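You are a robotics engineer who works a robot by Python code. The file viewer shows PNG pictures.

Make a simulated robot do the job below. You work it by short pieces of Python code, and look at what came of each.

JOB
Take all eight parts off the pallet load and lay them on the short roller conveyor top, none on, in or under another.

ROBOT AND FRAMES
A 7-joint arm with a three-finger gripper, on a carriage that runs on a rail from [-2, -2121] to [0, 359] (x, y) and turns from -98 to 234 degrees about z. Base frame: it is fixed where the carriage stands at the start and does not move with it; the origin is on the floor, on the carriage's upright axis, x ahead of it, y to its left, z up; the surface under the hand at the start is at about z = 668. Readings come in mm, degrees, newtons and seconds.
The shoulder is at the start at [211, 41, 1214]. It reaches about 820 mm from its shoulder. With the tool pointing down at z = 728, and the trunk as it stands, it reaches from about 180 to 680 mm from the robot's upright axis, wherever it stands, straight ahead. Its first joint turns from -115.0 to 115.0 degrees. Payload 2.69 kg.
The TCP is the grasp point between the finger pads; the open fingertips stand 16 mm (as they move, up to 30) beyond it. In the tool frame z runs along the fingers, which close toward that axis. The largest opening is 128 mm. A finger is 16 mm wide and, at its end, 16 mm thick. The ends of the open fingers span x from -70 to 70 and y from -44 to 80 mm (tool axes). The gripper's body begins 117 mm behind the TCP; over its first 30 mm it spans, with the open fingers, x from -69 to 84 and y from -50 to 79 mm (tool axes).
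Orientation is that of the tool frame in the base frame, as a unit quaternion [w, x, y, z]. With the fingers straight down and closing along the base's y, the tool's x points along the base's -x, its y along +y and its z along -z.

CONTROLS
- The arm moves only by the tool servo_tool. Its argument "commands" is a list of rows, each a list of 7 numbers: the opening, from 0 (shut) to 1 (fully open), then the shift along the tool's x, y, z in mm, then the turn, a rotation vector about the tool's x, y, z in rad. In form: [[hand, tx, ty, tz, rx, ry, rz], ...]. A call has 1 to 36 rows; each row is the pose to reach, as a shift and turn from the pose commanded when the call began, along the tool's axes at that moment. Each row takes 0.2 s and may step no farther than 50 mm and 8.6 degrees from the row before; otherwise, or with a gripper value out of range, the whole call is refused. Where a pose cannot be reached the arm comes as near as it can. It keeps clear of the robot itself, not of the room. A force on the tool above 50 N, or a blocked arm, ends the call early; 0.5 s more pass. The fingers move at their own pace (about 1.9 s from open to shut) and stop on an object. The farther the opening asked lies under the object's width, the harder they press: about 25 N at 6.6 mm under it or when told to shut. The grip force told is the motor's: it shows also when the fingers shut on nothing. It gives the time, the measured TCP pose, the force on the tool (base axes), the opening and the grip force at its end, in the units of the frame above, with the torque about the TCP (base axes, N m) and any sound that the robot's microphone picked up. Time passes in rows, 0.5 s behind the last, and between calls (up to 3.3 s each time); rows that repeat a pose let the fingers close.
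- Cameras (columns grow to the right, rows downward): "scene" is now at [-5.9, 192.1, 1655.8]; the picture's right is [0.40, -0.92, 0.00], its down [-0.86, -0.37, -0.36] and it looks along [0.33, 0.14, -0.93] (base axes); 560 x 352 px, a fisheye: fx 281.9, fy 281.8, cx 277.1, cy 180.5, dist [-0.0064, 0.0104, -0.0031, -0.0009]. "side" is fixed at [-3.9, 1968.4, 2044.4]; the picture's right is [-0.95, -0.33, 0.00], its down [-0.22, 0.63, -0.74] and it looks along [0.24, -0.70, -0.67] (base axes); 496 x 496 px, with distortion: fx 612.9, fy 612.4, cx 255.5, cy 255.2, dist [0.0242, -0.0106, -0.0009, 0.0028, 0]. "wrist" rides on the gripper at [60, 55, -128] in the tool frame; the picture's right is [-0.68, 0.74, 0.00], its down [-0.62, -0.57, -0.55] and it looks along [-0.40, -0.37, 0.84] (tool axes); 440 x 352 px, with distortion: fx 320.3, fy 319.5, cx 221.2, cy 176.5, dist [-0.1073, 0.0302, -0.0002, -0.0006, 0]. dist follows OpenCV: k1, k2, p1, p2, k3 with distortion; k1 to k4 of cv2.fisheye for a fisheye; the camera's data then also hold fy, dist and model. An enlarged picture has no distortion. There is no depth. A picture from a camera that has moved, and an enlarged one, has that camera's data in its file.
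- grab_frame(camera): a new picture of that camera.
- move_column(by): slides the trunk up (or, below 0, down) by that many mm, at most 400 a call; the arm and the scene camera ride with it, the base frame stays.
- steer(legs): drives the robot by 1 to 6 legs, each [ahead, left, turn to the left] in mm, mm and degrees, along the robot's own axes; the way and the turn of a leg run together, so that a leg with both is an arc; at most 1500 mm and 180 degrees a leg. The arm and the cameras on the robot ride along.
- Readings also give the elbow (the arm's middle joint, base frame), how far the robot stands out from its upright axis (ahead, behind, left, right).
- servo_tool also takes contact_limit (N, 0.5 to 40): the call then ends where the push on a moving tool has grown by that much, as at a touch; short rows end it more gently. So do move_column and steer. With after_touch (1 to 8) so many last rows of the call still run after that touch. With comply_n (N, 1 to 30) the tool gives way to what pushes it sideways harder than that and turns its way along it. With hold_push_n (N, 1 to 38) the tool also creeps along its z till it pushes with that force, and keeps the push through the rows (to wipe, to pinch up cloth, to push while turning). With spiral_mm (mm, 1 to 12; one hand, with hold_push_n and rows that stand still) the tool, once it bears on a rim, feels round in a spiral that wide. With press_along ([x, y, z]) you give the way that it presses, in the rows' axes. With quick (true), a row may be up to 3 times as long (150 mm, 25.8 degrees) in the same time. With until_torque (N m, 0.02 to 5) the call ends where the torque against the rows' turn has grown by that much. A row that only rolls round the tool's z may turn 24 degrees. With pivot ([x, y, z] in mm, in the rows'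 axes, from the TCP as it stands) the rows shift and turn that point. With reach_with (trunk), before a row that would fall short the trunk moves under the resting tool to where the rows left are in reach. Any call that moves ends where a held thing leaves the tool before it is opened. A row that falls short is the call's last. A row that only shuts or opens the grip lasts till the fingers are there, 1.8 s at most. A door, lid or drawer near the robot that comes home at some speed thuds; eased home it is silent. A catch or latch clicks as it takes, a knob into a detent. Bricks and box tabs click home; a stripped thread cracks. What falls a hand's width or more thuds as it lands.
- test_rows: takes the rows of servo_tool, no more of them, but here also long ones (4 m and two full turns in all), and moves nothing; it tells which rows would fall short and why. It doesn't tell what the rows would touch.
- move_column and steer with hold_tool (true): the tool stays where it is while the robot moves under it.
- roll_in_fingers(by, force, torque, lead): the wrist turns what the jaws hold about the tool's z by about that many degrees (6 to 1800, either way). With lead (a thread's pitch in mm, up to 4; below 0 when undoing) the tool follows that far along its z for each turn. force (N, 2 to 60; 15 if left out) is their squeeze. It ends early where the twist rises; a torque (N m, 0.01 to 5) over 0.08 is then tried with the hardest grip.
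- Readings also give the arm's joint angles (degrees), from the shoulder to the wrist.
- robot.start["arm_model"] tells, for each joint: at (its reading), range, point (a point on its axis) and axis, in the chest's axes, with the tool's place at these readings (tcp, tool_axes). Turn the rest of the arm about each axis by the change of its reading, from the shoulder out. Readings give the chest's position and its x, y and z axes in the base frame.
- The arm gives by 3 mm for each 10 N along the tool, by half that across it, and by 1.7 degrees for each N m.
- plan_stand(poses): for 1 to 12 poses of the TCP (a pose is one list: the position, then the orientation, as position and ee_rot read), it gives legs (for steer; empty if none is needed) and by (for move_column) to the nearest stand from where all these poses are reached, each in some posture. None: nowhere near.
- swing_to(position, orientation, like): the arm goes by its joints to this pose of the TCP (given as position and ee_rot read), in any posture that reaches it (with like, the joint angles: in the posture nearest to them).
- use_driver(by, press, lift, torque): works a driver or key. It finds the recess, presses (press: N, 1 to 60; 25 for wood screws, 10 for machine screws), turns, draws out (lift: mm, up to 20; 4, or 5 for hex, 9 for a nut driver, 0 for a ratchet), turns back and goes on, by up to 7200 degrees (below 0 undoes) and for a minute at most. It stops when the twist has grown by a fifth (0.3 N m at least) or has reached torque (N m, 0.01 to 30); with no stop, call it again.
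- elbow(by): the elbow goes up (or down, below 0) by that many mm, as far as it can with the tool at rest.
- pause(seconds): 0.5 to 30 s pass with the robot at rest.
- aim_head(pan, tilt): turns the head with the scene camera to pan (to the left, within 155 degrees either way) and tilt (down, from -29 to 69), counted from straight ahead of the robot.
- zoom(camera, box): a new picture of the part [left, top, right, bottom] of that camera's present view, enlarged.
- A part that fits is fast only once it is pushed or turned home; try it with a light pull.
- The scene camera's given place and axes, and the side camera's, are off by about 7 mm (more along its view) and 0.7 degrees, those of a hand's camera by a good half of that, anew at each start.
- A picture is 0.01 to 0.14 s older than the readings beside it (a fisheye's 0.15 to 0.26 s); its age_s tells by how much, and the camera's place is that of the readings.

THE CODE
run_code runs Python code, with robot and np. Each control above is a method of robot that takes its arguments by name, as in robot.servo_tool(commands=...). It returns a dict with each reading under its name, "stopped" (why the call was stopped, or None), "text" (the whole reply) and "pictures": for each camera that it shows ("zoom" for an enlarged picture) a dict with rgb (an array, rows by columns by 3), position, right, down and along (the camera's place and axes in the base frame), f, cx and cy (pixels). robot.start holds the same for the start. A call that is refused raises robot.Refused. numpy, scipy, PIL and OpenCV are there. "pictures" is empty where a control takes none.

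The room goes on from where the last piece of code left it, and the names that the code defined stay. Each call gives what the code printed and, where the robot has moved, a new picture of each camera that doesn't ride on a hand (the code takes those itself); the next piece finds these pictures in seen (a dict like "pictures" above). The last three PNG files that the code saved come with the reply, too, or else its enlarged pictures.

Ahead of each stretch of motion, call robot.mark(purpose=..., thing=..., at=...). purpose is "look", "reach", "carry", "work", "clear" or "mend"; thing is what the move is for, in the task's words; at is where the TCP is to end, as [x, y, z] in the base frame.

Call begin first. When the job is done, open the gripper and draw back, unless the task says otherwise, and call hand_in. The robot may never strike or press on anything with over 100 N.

Request:
begin()

```text
The code runs in /workdir/runs/start0.
t: 0.0
position: [562.2, -2.9, 1129.9]
ee_rot: [0.0, 0.0, 1.0, 0.0]
force: [0.5, -0.2, 0.1]
wrist_torque: [0.02, 0.01, -0.01]
finger_gap: 128.1
gripper_force: 0.0
joint angles: [-15.3, 22.4, 20.3, 98.5, -20.0, 72.0, -27.1]
elbow: [339.3, 27.6, 1491.4]
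trunk travel left (down, up): [-851.0, 139.0]
robot x, y, heading: [0.1, 2.0, -0.1]
stands out: [643.0, 219.0, 569.0, 2331.0]
chest position: [-0.5, 0.2, 1233.7]
chest axes: [[1.0, 0.0, 0.0], [0.0, 1.0, 0.0], [0.0, 0.0, 1.0]]
head pan, tilt: [23.3, 68.8]
at 0 s; pictures: scene, side
```

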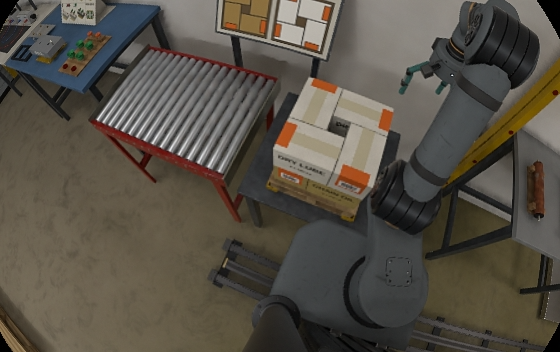

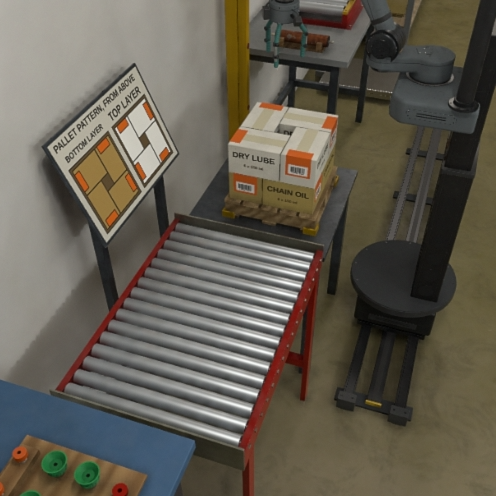

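```python
import pprint
from PIL import Image
s=robot.start
for k,v in s.items():
    if k not in('pictures',): print(k, v)
for c,p in s['pictures'].items():
    print(c,{k:v for k,v in p.items() if k!='rgb'})
z1=robot.zoom(camera='scene',box=[250,60,420,230])
print({k:v for k,v in z1['pictures']['zoom'].items() if k!='rgb'}, z1['pictures']['zoom']['rgb'].shape)
z2=robot.zoom(camera='side',box=[200,85,360,245])
w=robot.grab_frame(camera='wrist')
Image.fromarray(z1['pictures']['zoom']['rgb']).save('z1.png')
Image.fromarray(z2['pictures']['zoom']['rgb']).save('z2.png')
Image.fromarray(w['pictures']['wrist']['rgb']).save('w.png')
```

```text
stopped None
text t: 0.0
position: [562.2, -2.9, 1129.9]
ee_rot: [0.0, 0.0, 1.0, 0.0]
force: [0.5, -0.2, 0.1]
wrist_torque: [0.02, 0.01, -0.01]
finger_gap: 128.1
gripper_force: 0.0
joint angles: [-15.3, 22.4, 20.3, 98.5, -20.0, 72.0, -27.1]
elbow: [339.3, 27.6, 1491.4]
trunk travel left (down, up): [-851.0, 139.0]
robot x, y, heading: [0.1, 2.0, -0.1]
stands out: [643.0, 219.0, 569.0, 2331.0]
chest position: [-0.5, 0.2, 1233.7]
chest axes: [[1.0, 0.0, 0.0], [0.0, 1.0, 0.0], [0.0, 0.0, 1.0]]
head pan, tilt: [23.3, 68.8]
t 0.0
position [562.2, -2.9, 1129.9]
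ee_rot [0.0, 0.0, 1.0, 0.0]
force [0.5, -0.2, 0.1]
wrist_torque [0.02, 0.01, -0.01]
finger_gap 128.1
gripper_force 0.0
joint angles [-15.3, 22.4, 20.3, 98.5, -20.0, 72.0, -27.1]
elbow [339.3, 27.6, 1491.4]
trunk travel left (down, up) [-851.0, 139.0]
robot x, y, heading [0.1, 2.0, -0.1]
stands out [643.0, 219.0, 569.0, 2331.0]
chest position [-0.5, 0.2, 1233.7]
chest axes [[1.0, 0.0, 0.0], [0.0, 1.0, 0.0], [0.0, 0.0, 1.0]]
head pan, tilt [23.3, 68.8]
arm_model {'at': [-15.29, 22.45, 20.3, 98.49, -19.98, 72.02, -27.14], 'range': [[-112.0, 112.0], [-135.0, 135.0], [-18.0, 155.0], [2.0, 147.0], [-164.0, 164.0], [-164.0, 164.0], [-172.0, 172.0]], 'point': [[60.0, 0.0, -100.0], [211.5, 41.4, -20.0], [211.5, 41.4, 0.0], [343.0, 24.9, 257.2], [424.6, 14.6, 252.0], [562.4, -2.7, 175.7], [562.4, -2.7, 105.7]], 'axis': [[0.0, 0.0, -1.0], [0.0, 0.0, -1.0], [0.1246, 0.9922, 0.0], [0.1246, 0.9922, 0.0], [0.8696, -0.1092, -0.4816], [0.3949, 0.7706, -0.5002], [0.0, -0.0001, -1.0]], 'slides': [False, False, False, False, False, False, False], 'tcp': [562.4, -2.7, -104.3], 'tool_axes': [[-1.0, -0.0001, 0.0], [-0.0001, 1.0, -0.0001], [0.0, -0.0001, -1.0]]}
scene {'position': array([  -5.9,  192.1, 1655.8]), 'right': array([ 0.3961, -0.9182,  0.    ]), 'down': array([-0.8558, -0.3692, -0.3624]), 'along': array([ 0.3327,  0.1435, -0.932 ]), 'f': 281.9, 'cx': 277.1, 'cy': 180.5, 'fy': 281.8, 'dist': array([-0.0064,  0.0104, -0.0031, -0.0009]), 'model': 'fisheye', 'age_s': 0.188}
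wrist {'position': array([ 503.5,   51.9, 1256.7]), 'right': array([0.6757, 0.7371, 0.0011]), 'down': array([ 0.6152, -0.5647,  0.55  ]), 'along': array([ 0.4061, -0.371 , -0.8352]), 'f': 320.3, 'cx': 221.2, 'cy': 176.5, 'fy': 319.5, 'dist': array([-0.1073,  0.0302, -0.0002, -0.0006,  0.    ]), 'model': 'radial', 'age_s': 0.094}
side {'position': array([  -3.9, 1968.4, 2044.4]), 'right': array([-0.9455, -0.3256,  0.    ]), 'down': array([-0.2176,  0.6319, -0.7439]), 'along': array([ 0.2422, -0.7033, -0.6683]), 'f': 612.9, 'cx': 255.5, 'cy': 255.2, 'fy': 612.4, 'dist': array([ 0.0242, -0.0106, -0.0009,  0.0028,  0.    ]), 'model': 'radial', 'age_s': 0.09}
{'position': array([  -5.9,  192.1, 1655.8]), 'right': array([ 0.3961, -0.9182,  0.    ]), 'down': array([-0.8558, -0.3692, -0.3624]), 'along': array([ 0.3327,  0.1435, -0.932 ]), 'f': 798.7, 'cx': 82.1, 'cy': 403.4, 'age_s': 0.188} (560, 560, 3)
at 0 s; pictures: z1.png, z2.png, w.png
```

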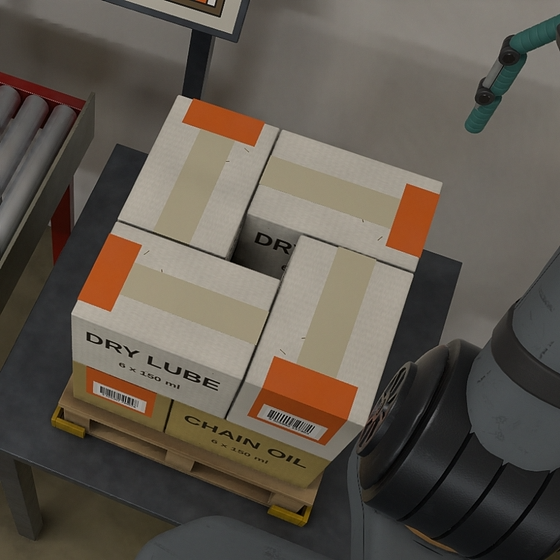

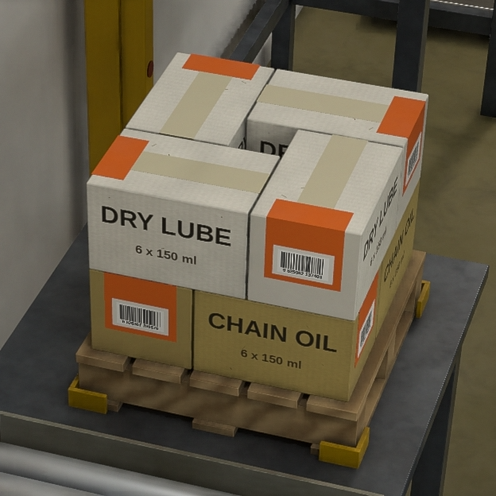

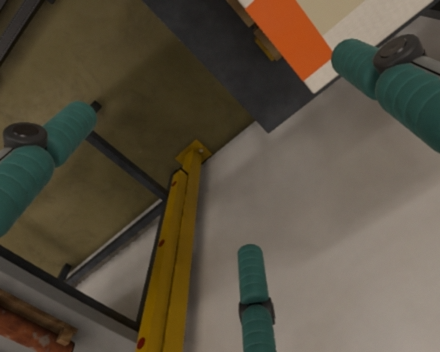

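```python
import cv2
def ray(p,uv):
    uv=np.array(uv,float).reshape(1,1,2)
    K=np.array([[p['f'],0,p['cx']],[0,p.get('fy',p['f']),p['cy']],[0,0,1]])
    if p.get('dist') is None: n=(uv[0,0]-K[:2,2])/np.array([K[0,0],K[1,1]])
    elif p['model']=='fisheye': n=cv2.fisheye.undistortPoints(uv,K,np.array(p['dist']))[0,0]
    else: n=cv2.undistortPoints(uv,K,np.array(p['dist']))[0,0]
    d=n[0]*np.array(p['right'])+n[1]*np.array(p['down'])+np.array(p['along'])
    return np.array(p['position'],float),d/np.linalg.norm(d)
def proj(p,X):
    X=np.atleast_2d(np.array(X,float))-np.array(p['position'])
    C=np.stack([X@np.array(p['right']),X@np.array(p['down']),X@np.array(p['along'])],1)
    K=np.array([[p['f'],0,p['cx']],[0,p.get('fy',p['f']),p['cy']],[0,0,1]])
    if p.get('dist') is None: return C[:,:2]/C[:,2:]*[K[0,0],K[1,1]]+K[:2,2]
    if p['model']=='fisheye': return cv2.fisheye.projectPoints(C.reshape(-1,1,3),np.zeros(3),np.zeros(3),K,np.array(p['dist']))[0].reshape(-1,2)
    return cv2.projectPoints(C,np.zeros(3),np.zeros(3),K,np.array(p['dist']))[0].reshape(-1,2)
def tri(*obs):
    A=np.zeros((3,3));b=np.zeros(3);R=[ray(p,uv) for p,uv in obs]
    for o,d in R:
        M=np.eye(3)-np.outer(d,d);A+=M;b+=M@o
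    X=np.linalg.solve(A,b)
    return X.round(1),[round(float(np.linalg.norm(np.cross(X-o,d))),1) for o,d in R]
def onz(p,uv,z):
    o,d=ray(p,uv);return (o+d*(z-o[2])/d[2]).round(1)
A=z1['pictures']['zoom'];B=z2['pictures']['zoom']
for n,a,b in [('++',(179,96),(87,182)),('-+',(72,313),(364,234)),('--',(364,423),(428,95)),('+-',(442,182),(177,53)),('hole+ +',(248,213),(243,149)),('hole- -',(281,280),(298,130)),('seam +y',(117,222),(250,210)),('seam -y',(415,272),(275,69)),('seam+x',(281,129),(126,128)),('seam-x',(243,379),(405,138))]:
    print(n,tri((A,a),(B,b)))
zc=robot.zoom(camera='scene',box=[80,30,300,230])['pictures']['zoom']
zd=robot.zoom(camera='side',box=[40,190,340,490])['pictures']['zoom']
ze=robot.zoom(camera='side',box=[240,0,330,90])['pictures']['zoom']
for n,p in [('zc',zc),('zd',zd),('ze',ze)]: Image.fromarray(p['rgb']).save(n+'.png')
```

```text
++ (array([640.2, 346. , 956.9]), [14.9, 14.9])
-+ (array([337.4, 345.7, 961.6]), [11.3, 11.3])
-- (array([339.8,  50.4, 963.5]), [12.2, 12.2])
+- (array([642.1,  47.1, 957.2]), [14.4, 14.4])
hole+ + (array([510.1, 225. , 961.7]), [6.4, 6.4])
hole- - (array([458.4, 168.1, 958.7]), [13.4, 13.4])
seam +y (array([457.2, 345.4, 961.1]), [15.3, 15.3])
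seam -y (array([521.8,  46.1, 958.5]), [14.0, 14.0])
seam+x (array([640.3, 226.8, 957.1]), [14.0, 14.0])
seam-x (array([335.9, 168.3, 972.7]), [14.9, 14.9])
at 0 s; pictures: zc.png, zd.png, ze.png
```

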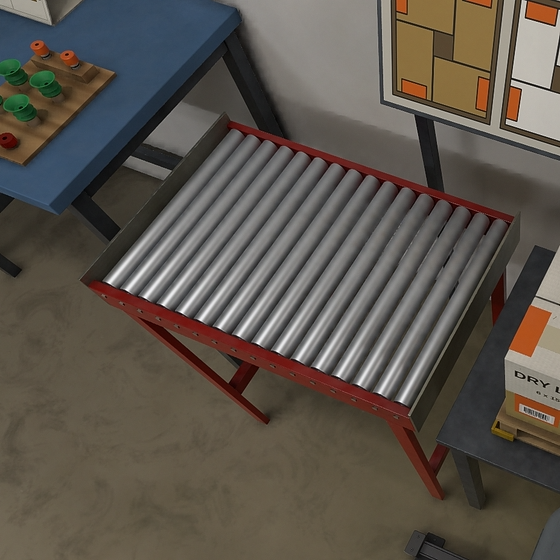

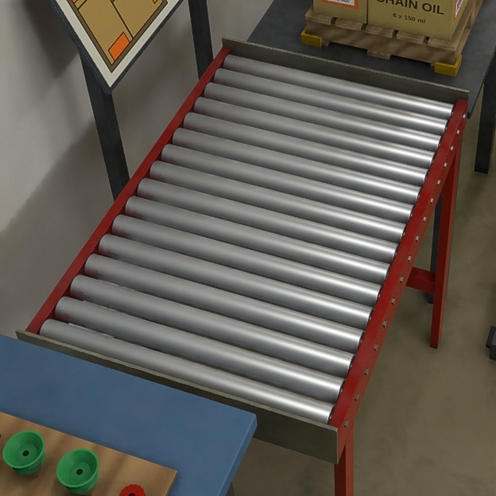

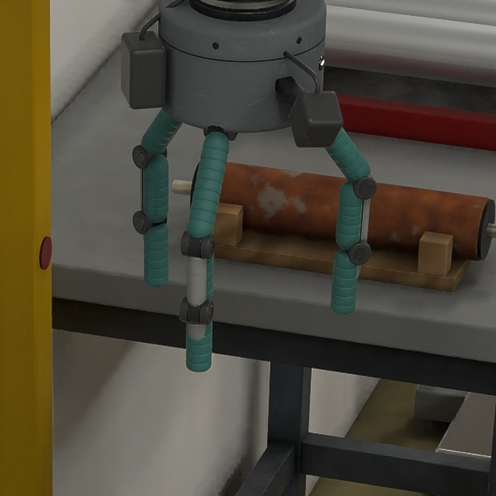

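```python
tcp=np.array(s['position'])
tips=np.array([[0,72,-16],[-62.35,-36,-16],[62.35,-36,-16]])+tcp
print(proj(ze,tips))
zf=robot.zoom(camera='scene',box=[385,30,475,120])['pictures']['zoom']
print(proj(zf,tips))
W0=w['pictures']['wrist']
print(proj(W0,tips))
zg=robot.zoom(camera='side',box=[40,55,190,250])['pictures']['zoom']
zw=robot.zoom(camera='wrist',box=[200,0,380,150])['pictures']['zoom']
for n,p in [('zf',zf),('zg',zg),('zw',zw)]: Image.fromarray(p['rgb']).save(n+'.png')
```

```text
[[221.04697425 384.87313919]
 [364.89430779 327.8648991 ]
 [178.65605115 300.75324042]]
[[ 89.74298252 401.93016237]
 [234.9064047  527.59018673]
 [268.28263954 384.86243876]]
[[339.85304216  58.16881268]
 [ 77.63665288 115.74300793]
 [244.34544999 250.63321281]]
at 0 s; pictures: zf.png, zg.png, zw.png
```

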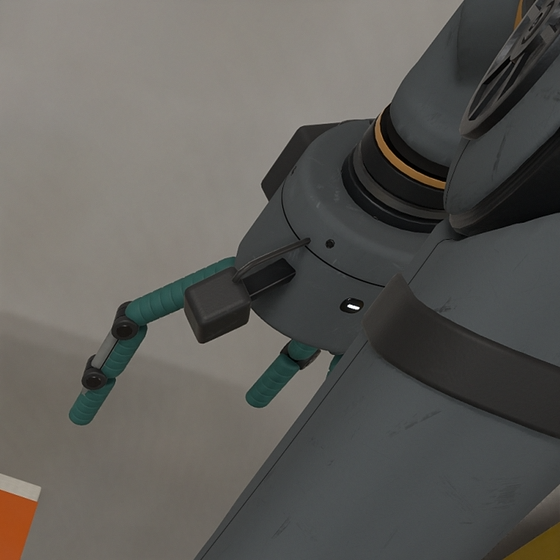

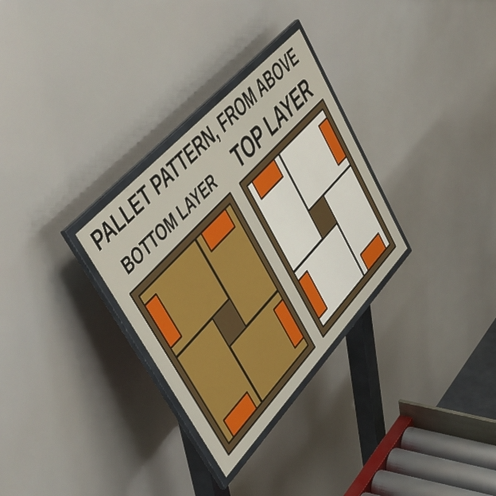

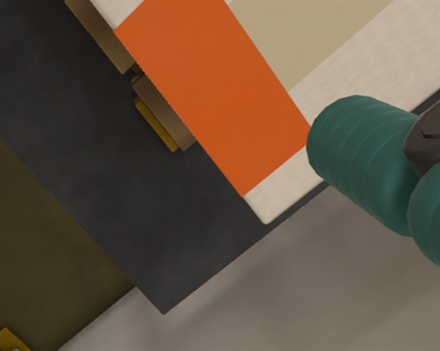

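```python
from scipy.optimize import least_squares
from scipy.spatial.transform import Rotation as Rot
def corr(p,c):
    q=dict(p);M=np.stack([p['right'],p['down'],p['along']],1)
    M2=M@Rot.from_rotvec(np.radians(c[3:6])).as_matrix()
    q['position']=np.array(p['position'])+M@c[:3]
    q['right'],q['down'],q['along']=M2.T
    return q
pts={
'L++':[('scene',A,(179,96)),('side',B,(87,182))],
'L-+':[('scene',A,(72,313)),('side',B,(364,234))],
'L--':[('scene',A,(364,423)),('side',B,(428,95))],
'L+-':[('scene',A,(442,182)),('side',B,(177,53)),('wrist',zw,(266,224))],
'Lo1':[('scene',A,(439,194)),('side',B,(191,54)),('wrist',zw,(244,196))],
'Lo2':[('scene',A,(421,257)),('side',B,(259,66)),('wrist',zw,(114,32))],
'Ls1':[('scene',A,(117,222)),('side',B,(250,210))],
'Ls2':[('scene',A,(415,272)),('side',B,(275,69))],
'Ls3':[('scene',A,(281,129)),('side',B,(126,128))],
'Lh':[('scene',A,(281,280)),('side',B,(282,156))],
'T+-':[('scene',A,(461,262)),('wrist',zw,(164,315))],
'C++':[('scene',zc,(224,111)),('side',zd,(16,331))],
'C-+':[('scene',zc,(80,280)),('side',zd,(337,430))],
'C+-':[('scene',zc,(521,212)),('side',zd,(222,37))],
'C--':[('scene',zc,(410,414)),('side',zd,(468,91))],
}
del pts['Lh']
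tipc=tips+[0,0,6]
known=[(tipc[0],'side',ze,(198,361)),(tipc[1],'side',ze,(343,303)),(tipc[2],'side',ze,(156,277)),
(tipc[0],'scene',zf,(79,414)),(tipc[2],'scene',zf,(257,397)),
(tipc[0],'wrist',W0,(351,58)),(tipc[1],'wrist',W0,(78,118)),(tipc[2],'wrist',W0,(250,256))]
names=list(pts);cams=['scene','side','wrist']
X0=np.array([tri(*[(p,uv) for _,p,uv in pts[n]])[0] for n in names])
def res(v):
    C=dict(zip(cams,v[:18].reshape(3,6)));X=dict(zip(names,v[18:].reshape(-1,3)));r=[]
    for c in cams:
        k=0.55 if c=='wrist' else 1
        r+=list(C[c]/(k*np.array([4,4,7,.45,.45,.45])))
    def e(x,c,p,uv,sg):
        q=corr(p,C[c]);d=np.linalg.norm(x-q['position'])
        return list((proj(q,x)[0]-uv)*d/p['f']/sg)
    for n in names:
        for c,p,uv in pts[n]: r+=e(X[n],c,p,uv,1.2)
    for x,c,p,uv in known: r+=e(x,c,p,uv,1.5)
    zl=np.array([X[n][2] for n in names if n[0]=='L']);r+=list((zl-zl.mean())/.7)
    zl=np.array([X[n][2] for n in names if n[0]=='C']);r+=list((zl-zl.mean())/1)
    r.append((X['T+-'][2]-668)/4)
    return np.array(r)
o=least_squares(res,np.r_[np.zeros(18),X0.ravel()])
CC=dict(zip(cams,o.x[:18].reshape(3,6)));print(o.cost,{k:v.round(2) for k,v in CC.items()})
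for n,x in zip(names,o.x[18:].reshape(-1,3)):print(n,x.round(1))
print(o.fun.round(1))
```

```text
15.36846959874671 {'scene': array([ 0.23, -4.87, -9.81,  0.29,  0.18,  0.11]), 'side': array([ 1.58,  0.63,  2.85, -0.19,  0.31,  0.14]), 'wrist': array([-2.28,  1.13,  1.25, -0.06, -0.1 , -0.01])}
L++ [635.5 346.3 961.6]
L-+ [335.  347.3 961.8]
L-- [336.8  48.9 961.7]
L+- [636.2  47.2 961.5]
Lo1 [619.5  46.6 961.9]
Lo2 [536.3  45.5 961.6]
Ls1 [454.6 346.1 962. ]
Ls2 [517.   46.2 961.5]
Ls3 [635.4 227.1 961.6]
T+- [777.5 -72.4 667.4]
C++ [ 775.8 1265.7  758.5]
C-+ [ 258.5 1263.1  756.5]
C+- [777.2 502.9 757.1]
C-- [259.8 506.5 758.1]
[ 0.1 -1.2 -1.4  0.7  0.4  0.3  0.4  0.2  0.4 -0.4  0.7  0.3 -1.   0.5
  0.3 -0.2 -0.4 -0.   0.2 -0.7  0.6  0.3 -0.3  1.  -0.9 -0.3 -0.3  0.8
 -0.7 -0.4 -0.1  0.2 -0.  -0.5  0.2 -0.  -0.2  0.2 -0.3  0.3 -0.2  0.2
 -0.9 -0.   0.2 -0.6 -0.2  0.5  1.1 -1.2  1.1  1.8 -0.3 -0.1  0.1 -0.6
 -0.2  0.2 -0.2 -0.5  0.2 -0.1  0.  -0.2  0.2  1.1 -0.9  0.  -0.4 -0.7
  0.6 -0.6  0.  -0.7  0.6  0.   0.4  0.2 -0.1  0.6  0.2  0.1 -0.1  0.5
 -0.1  0.1  0.9 -0.3  0.  -0.3  0.1 -0.1 -0.3 -0.2 -0.3  0.  -0.2  0.1
  0.  -0.2  0.3 -0.2  0.5 -0.3 -0.1  1.  -1.1 -0.4  0.5 -0.2]
at 0 s; pictures: none, as the robot has not moved
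```

```python
def Z(cam,box,name=None):
    p=corr(robot.zoom(camera=cam,box=[int(b) for b in box])['pictures']['zoom'],CC[cam])
    if name: Image.fromarray(p['rgb']).resize((p['rgb'].shape[1]*2,p['rgb'].shape[0]*2),Image.LANCZOS).save(name+'.png')
    return p
s1=Z('side',[218,130,308,220],'s1')
s2=Z('side',[265,140,355,230],'s2')
s3=Z('scene',[262,125,372,235],'s3')
```

```text
at 0 s; pictures: s1.png, s2.png, s3.png
```

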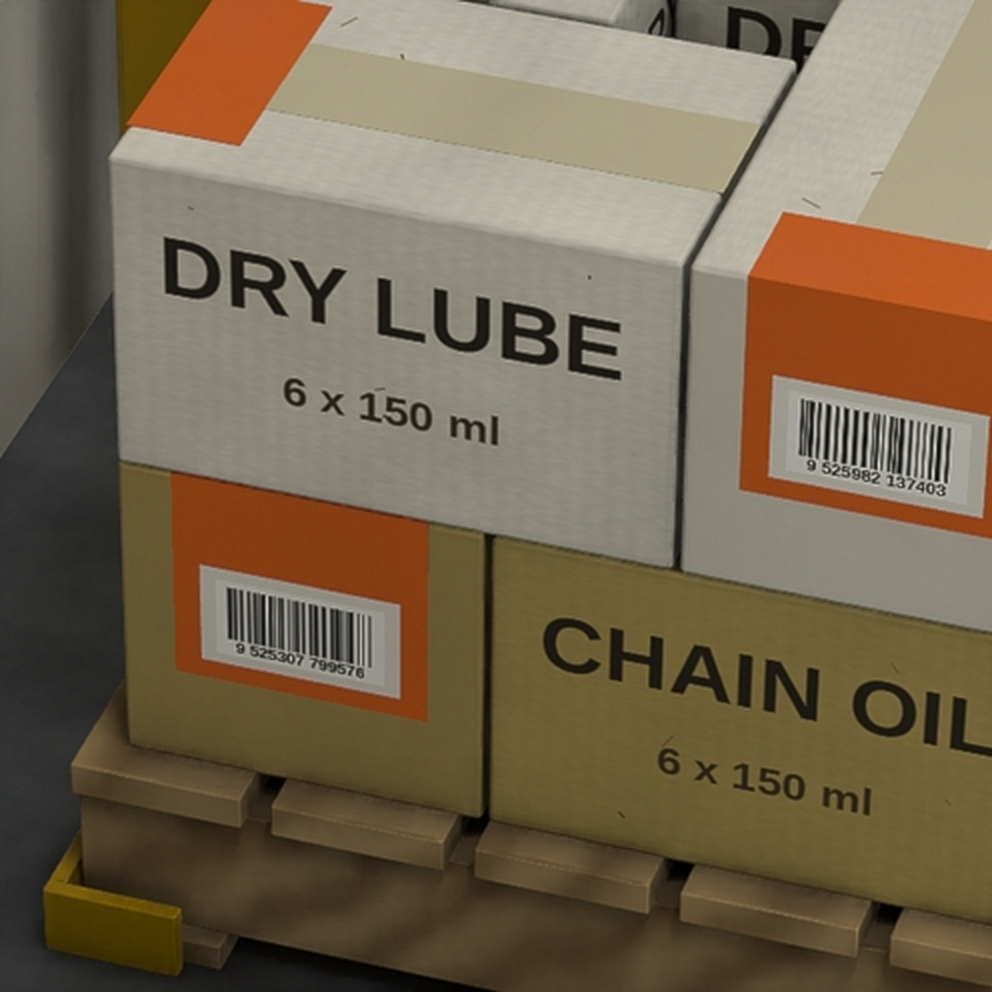

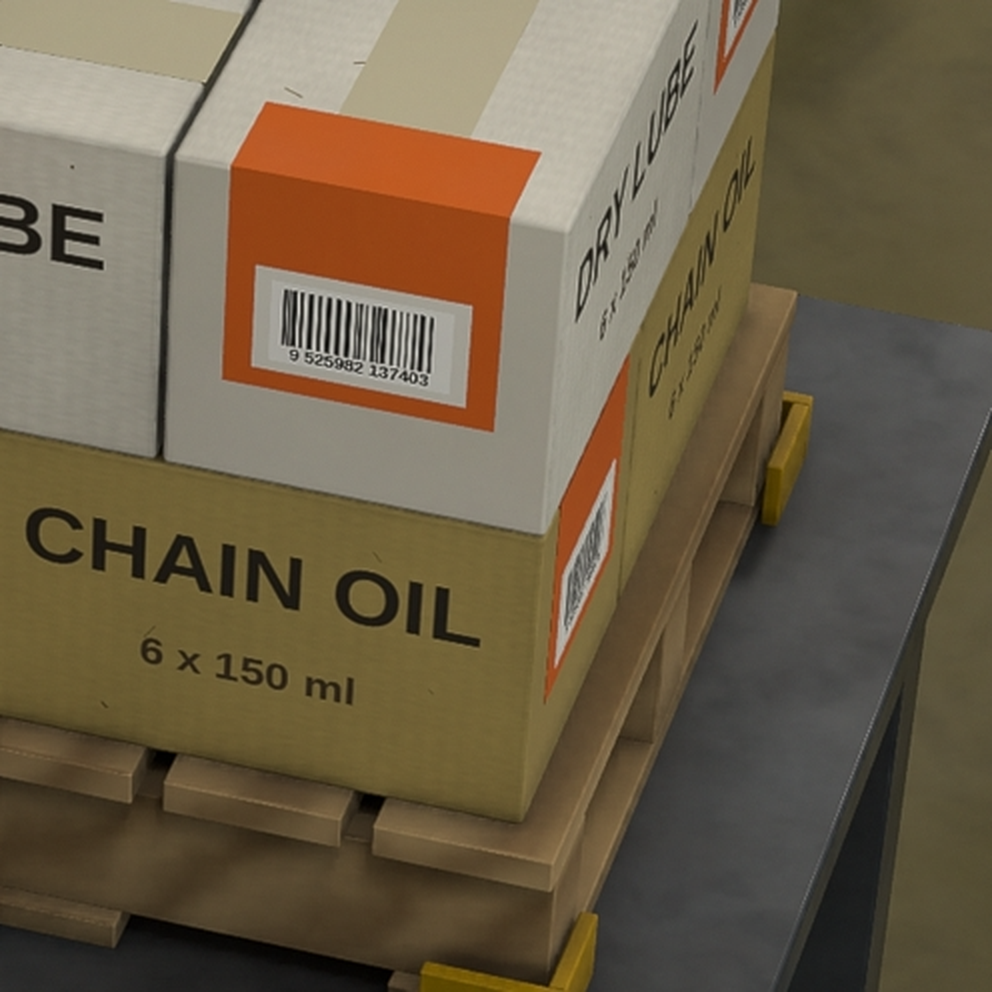

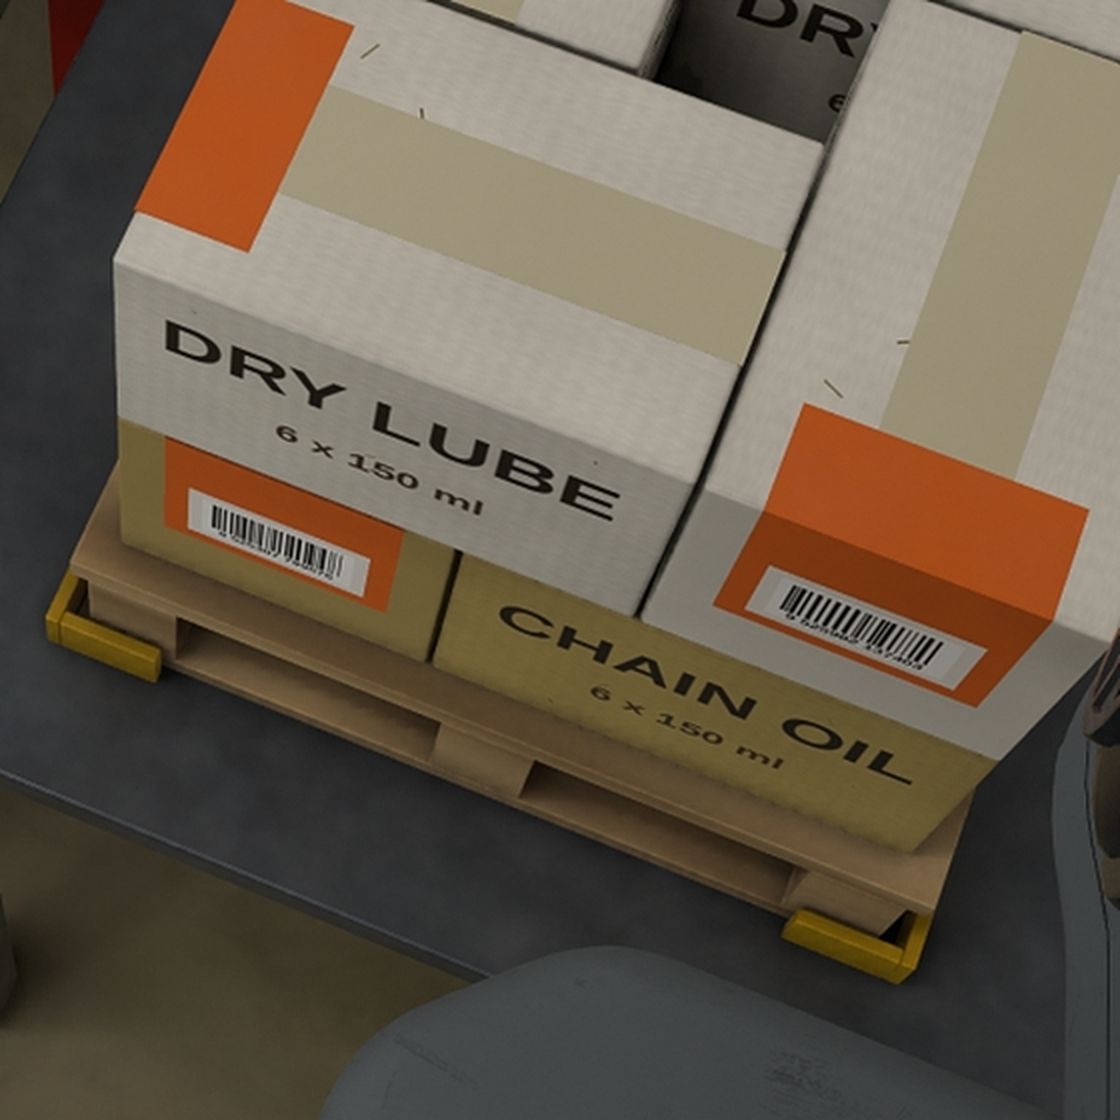

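```python
def onp(p,uv,ax,v):
    o,d=ray(p,uv);return (o+d*(v-o[ax])/d[ax]).round(1)
h=lambda uv:(np.array(uv)+.5)/2-.5
for uv in [(110,156),(686,266),(120,461),(674,569),(129,744),(483,818),(490,819),(692,267)]: print('s1',uv,onp(s1,h(uv),1,346.7))
for uv in [(175,155),(569,230),(164,458),(547,536),(523,822)]: print('s2',uv,onp(s2,h(uv),1,347))
for uv in [(113,260),(696,486),(704,489),(1107,641),(118,416),(636,615),(999,760),(121,541),(426,660),(433,662),(911,852)]: print('s3',uv,onp(s3,h(uv),0,335.6))
s4=Z('side',[190,390,280,480],'s4')
s5=Z('scene',[185,130,255,200],'s5')
s6=Z('scene',[225,45,305,125],'s6')
```

```text
s1 (110, 156) [636.7 346.7 960.9]
s1 (686, 266) [457.1 346.7 959.7]
s1 (120, 461) [636.7 346.7 851.7]
s1 (674, 569) [457.6 346.7 852. ]
s1 (129, 744) [636.8 346.7 743. ]
s1 (483, 818) [517.5 346.7 742.6]
s1 (490, 819) [515.2 346.7 742.8]
s1 (692, 267) [455.2 346.7 959.8]
s2 (175, 155) [455.1 347.  960.6]
s2 (569, 230) [336.6 347.  959.9]
s2 (164, 458) [455.3 347.  853. ]
s2 (547, 536) [335.7 347.  852. ]
s2 (523, 822) [335.9 347.  743.3]
s3 (113, 260) [335.6 348.4 961. ]
s3 (696, 486) [335.6 168.5 959. ]
s3 (704, 489) [335.6 166.1 959.1]
s3 (1107, 641) [335.6  48.9 960.3]
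s3 (118, 416) [335.6 347.9 852.5]
s3 (636, 615) [335.6 168.  855.3]
s3 (999, 760) [335.6  47.3 852.9]
s3 (121, 541) [335.6 347.8 743.1]
s3 (426, 660) [335.6 228.4 745.5]
s3 (433, 662) [335.6 225.8 746.2]
s3 (911, 852) [335.6  46.9 746.4]
at 0 s; pictures: s4.png, s5.png, s6.png
```

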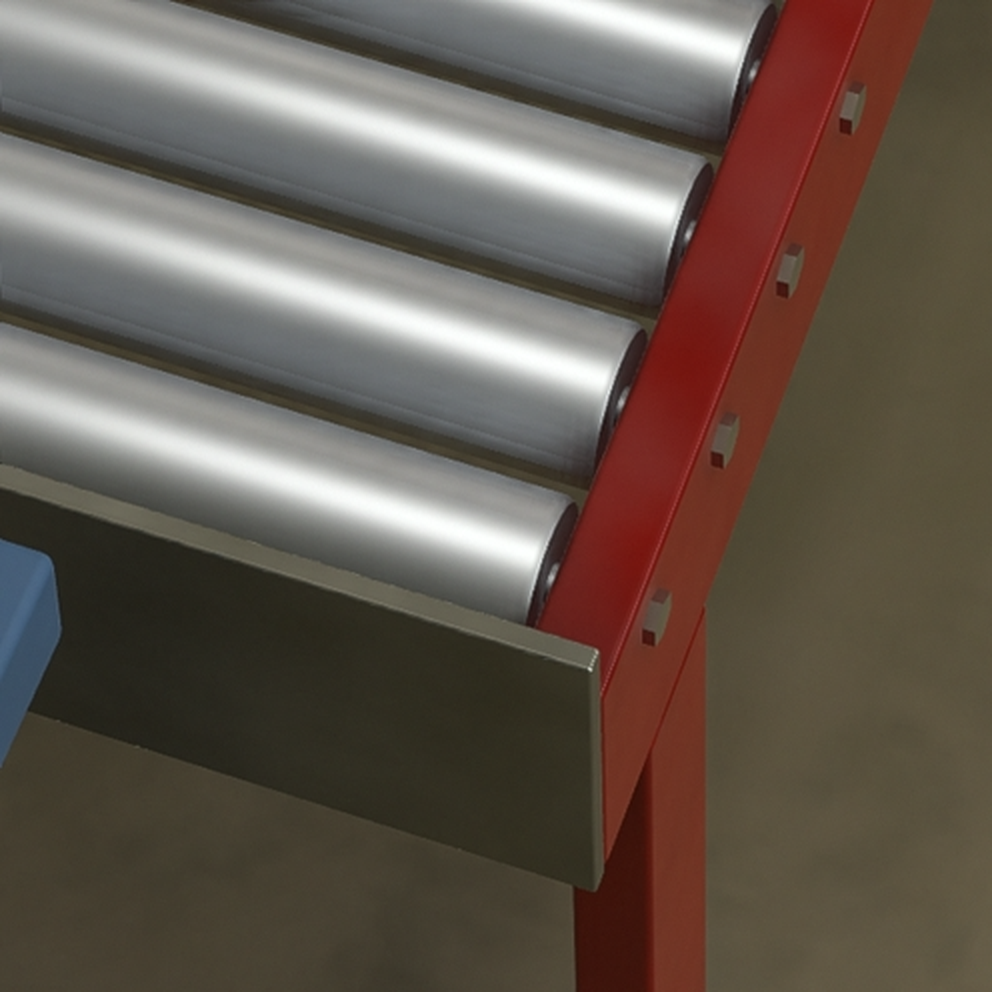

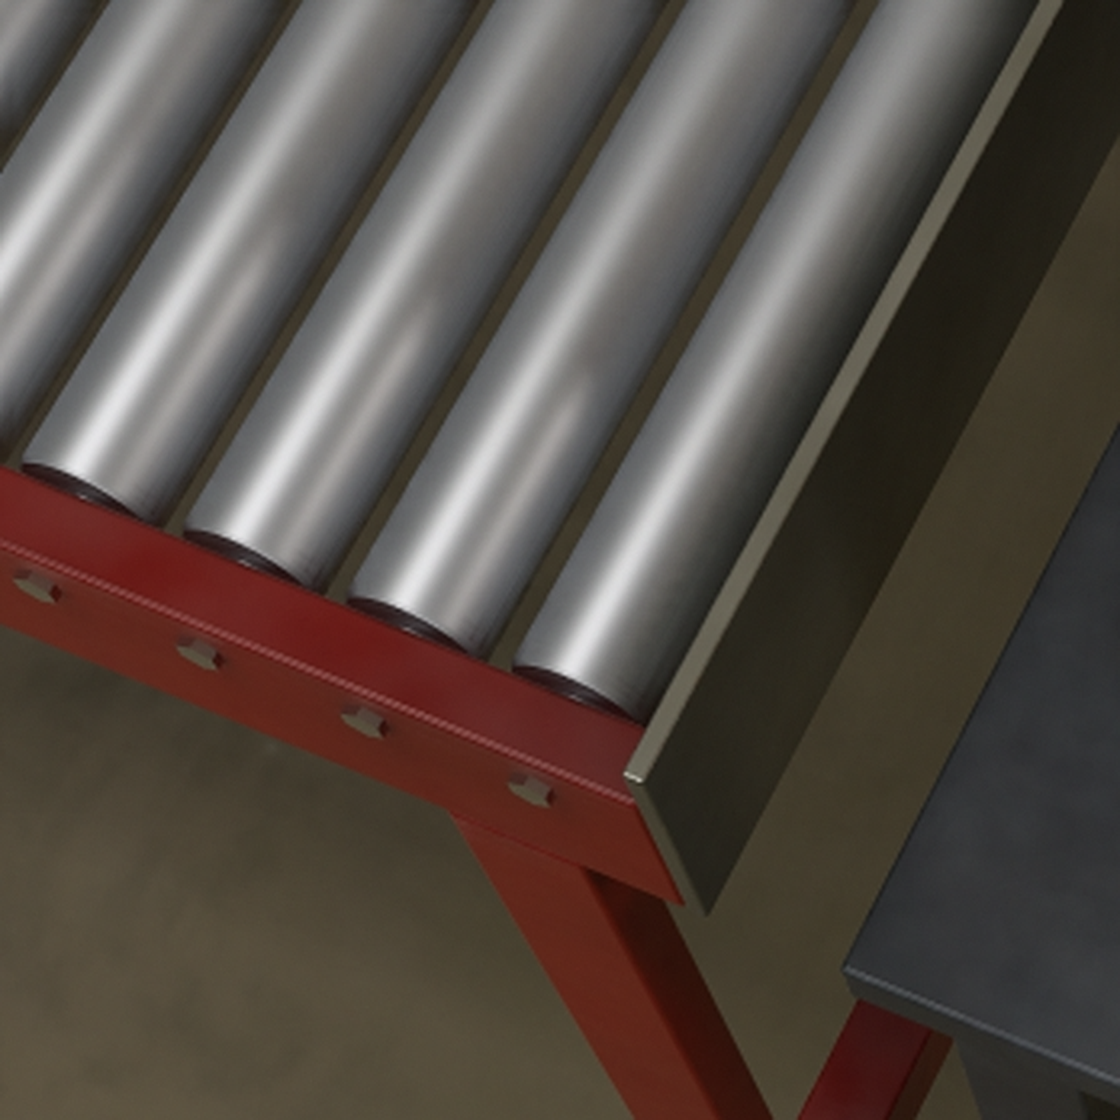

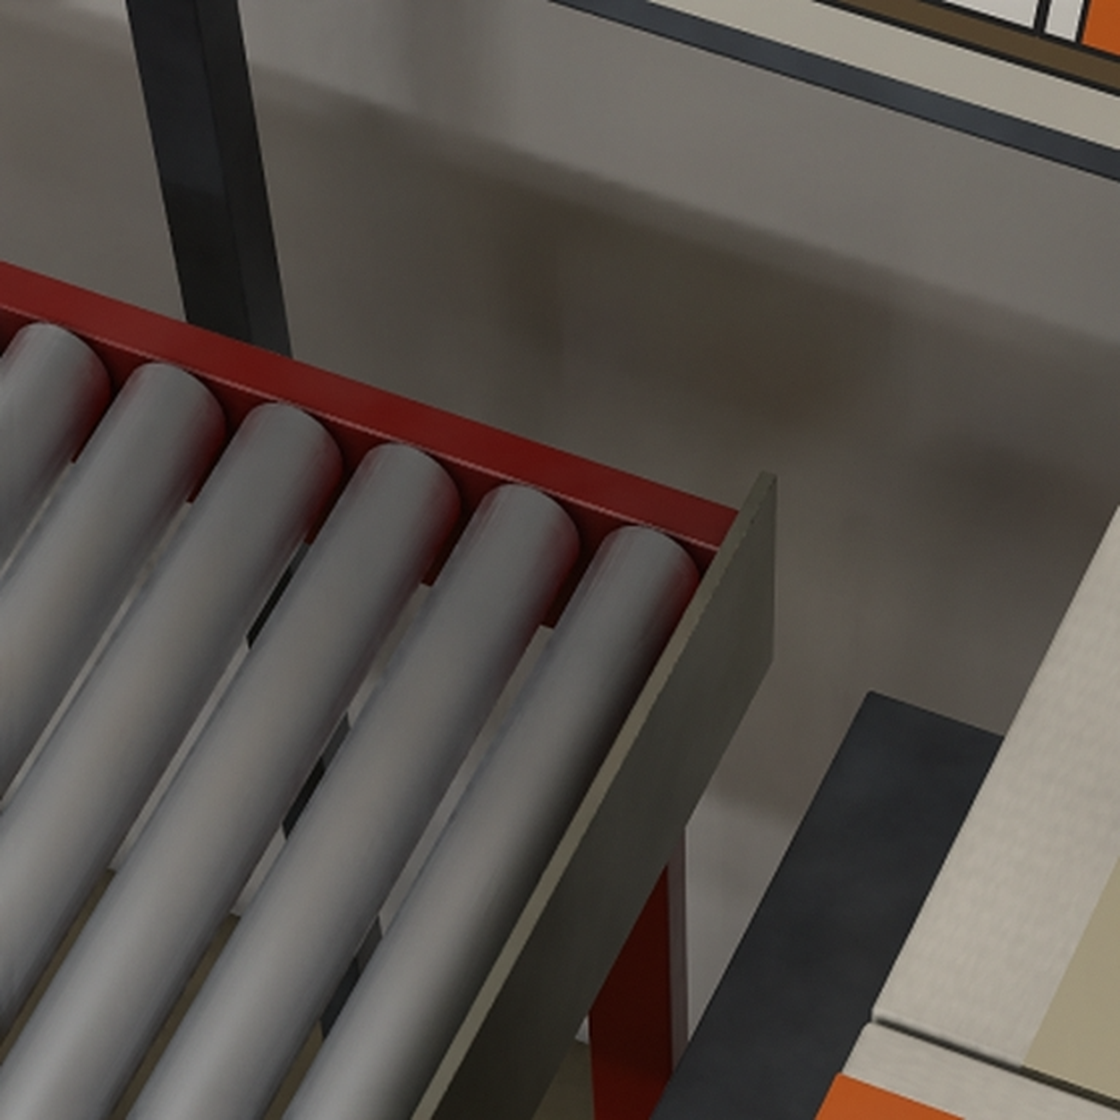

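```python
from scipy.optimize import linprog
def tool_axes(az,el,roll=0):
    # az: heading of tool z in plan, el: how far it points below level; tool +y is up
    a,e=np.radians([az,el]);z=np.array([np.cos(a)*np.cos(e),np.sin(a)*np.cos(e),-np.sin(e)])
    y=np.array([np.cos(a)*np.sin(e),np.sin(a)*np.sin(e),np.cos(e)]);x=np.cross(y,z)
    return np.stack([x,y,z],1)@Rot.from_rotvec([0,0,np.radians(roll)]).as_matrix()
FD=np.array([[0,1,0],[.8660254,-.5,0],[-.8660254,-.5,0]])
def corner_geom(az,el,roll,gap):
    # box fills x>0,y>0,z<0
    R=tool_axes(az,el,roll);r=gap/2+8;off=(R@FD.T).T*r
    N=np.array([[0,0,1],[-1,0,0],[0,-1,0]],float)
    c=np.linalg.solve(N,8-np.sum(N*off,1))
    return R,c,c+off-8*N,N
def wmax(az,el,roll,gap,mu,com=(90,59.7,-54.5),g=(0,0,-1)):
    R,c,P,N=corner_geom(az,el,roll,gap);cols=[];k=24
    ph=np.arcsin((gap/2+8-35)/56)
    for i in range(3):
        n=-N[i];t1=np.roll(n,1);t2=np.cross(n,t1);m=-R@FD[i]+np.tan(ph)*R[:,2]
        for a in np.arange(k)*2*np.pi/k:
            f=n+mu*(np.cos(a)*t1+np.sin(a)*t2);cols.append(np.r_[f,np.cross(P[i]-com,f)/100,f@m])
    cols.append(np.r_[g,0,0,0,0]);M=np.array(cols).T
    o=linprog(np.r_[np.zeros(3*k),-1],A_eq=M,b_eq=[0,0,0,0,0,0,50])
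    return (-o.fun if o.status==0 else 0),P
for mu in [.75,.8,.9,1,1.2,1.5]:
    out=[]
    for az in range(35,75,5):
        for el in range(10,60,5):
            for roll in (-20,-10,0,10,20):
                R,c,P,N=corner_geom(az,el,roll,118)
                if P[:,2].min()<-97 or P[0,1]>108 or P[1,1]<12 or P[2,0]<12 or P[1:,2].max()>-10: continue
                W,P=wmax(az,el,roll,118,mu);out.append((round(W,2),az,el,roll))
    out.sort(reverse=True);print(mu,'sym',round(wmax(45,35.3,0,118,mu)[0],2),out[:5])
print(corner_geom(45,35.3,0,118)[1:3])
```

```text
0.75 sym 0.89 [(1.07, 45, 35, 0), (0, 70, 55, 20), (0, 70, 55, 10), (0, 70, 55, 0), (0, 70, 55, -10)]
0.8 sym 2.0 [(3.33, 45, 30, 0), (2.16, 45, 35, 0), (2.0, 40, 35, 0), (1.99, 45, 35, -10), (1.84, 45, 30, 10)]
0.9 sym 4.21 [(9.57, 40, 20, 0), (9.05, 45, 15, 0), (9.03, 40, 20, -10), (8.89, 45, 10, 0), (8.49, 40, 25, 0)]
1 sym 6.36 [(13.88, 40, 10, 0), (13.28, 45, 10, 0), (13.16, 40, 20, -10), (13.07, 40, 15, 0), (13.06, 35, 10, 0)]
1.2 sym 10.52 [(18.18, 40, 10, 0), (18.15, 35, 10, 0), (17.92, 45, 10, 0), (17.46, 35, 20, -10), (17.41, 40, 20, -10)]
1.5 sym 16.74 [(23.73, 40, 10, 0), (23.67, 45, 10, 0), (23.36, 35, 10, 0), (23.27, 50, 10, 0), (22.71, 40, 15, 0)]
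(array([ 46.71728901,  46.71728901, -46.68121854]), array([[ 74.09396101,  74.09396101,   0.        ],
       [  0.        ,  74.05790602, -74.0218278 ],
       [ 74.05790602,   0.        , -74.0218278 ]]))
at 0 s; pictures: none, as the robot has not moved
```

```python
print('bolts scene',[onp(s5,h(uv),0,257) for uv in [(530,793),(364,724),(198,656),(35,589)]])
print('bolts side',[onp(s4,h(uv),0,256) for uv in [(661,618),(729,440),(794,270),(857,108)]])
print('plate',onp(s4,h((598,655)),0,259),onp(s4,h((600,888)),0,259),onp(s5,h((634,778)),0,260),onp(s5,h((706,914)),0,260))
print('frame top',onp(s4,h((640,595)),0,259),onp(s5,h((400,700)),0,260))
print('axle',onz(s4,h((623,405)),718),onz(s5,h((572,690)),718))
print('far roller end', onz(s6,h((650,530)),735),onz(s6,h((530,487)),735))
print('sign',tri((corr(zg,CC['side']),(229,489)),(corr(zc,CC['scene']),(381,103))), tri((corr(zg,CC['side']),(411,251)),(corr(A,CC['scene']),(237,41))))
s7=Z('side',[340,0,496,156],'s7')
s8=Z('scene',[250,150,452,352],'s8')
s9=Z('side',[290,100,496,440],'s9')
```

```text
bolts scene [array([257. , 545.8, 710.1]), array([257. , 592. , 710.6]), array([257. , 639. , 710.2]), array([257. , 685.8, 710. ])]
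bolts side [array([ 256. , 1229.9,  720.8]), array([ 256. , 1183.8,  721. ]), array([ 256. , 1137.8,  721.1]), array([ 256. , 1091.2,  720. ])]
plate [ 259.  1261.4  754.9] [ 259. 1263.  661.] [260.  511.3 747. ] [260.  508.7 655.7]
frame top [ 259.  1234.9  736.3] [260.  577.9 732.5]
axle [ 281.8 1181.3  718. ] [283.2 546.2 718. ]
far roller end [757.6 543.5 735. ] [758.3 589.4 735. ]
sign (array([825.3, 843.7, 872.1]), [2.3, 2.3]) (array([828.7, 328.1, 872.8]), [0.9, 0.9])
at 0 s; pictures: s7.png, s8.png, s9.png
```

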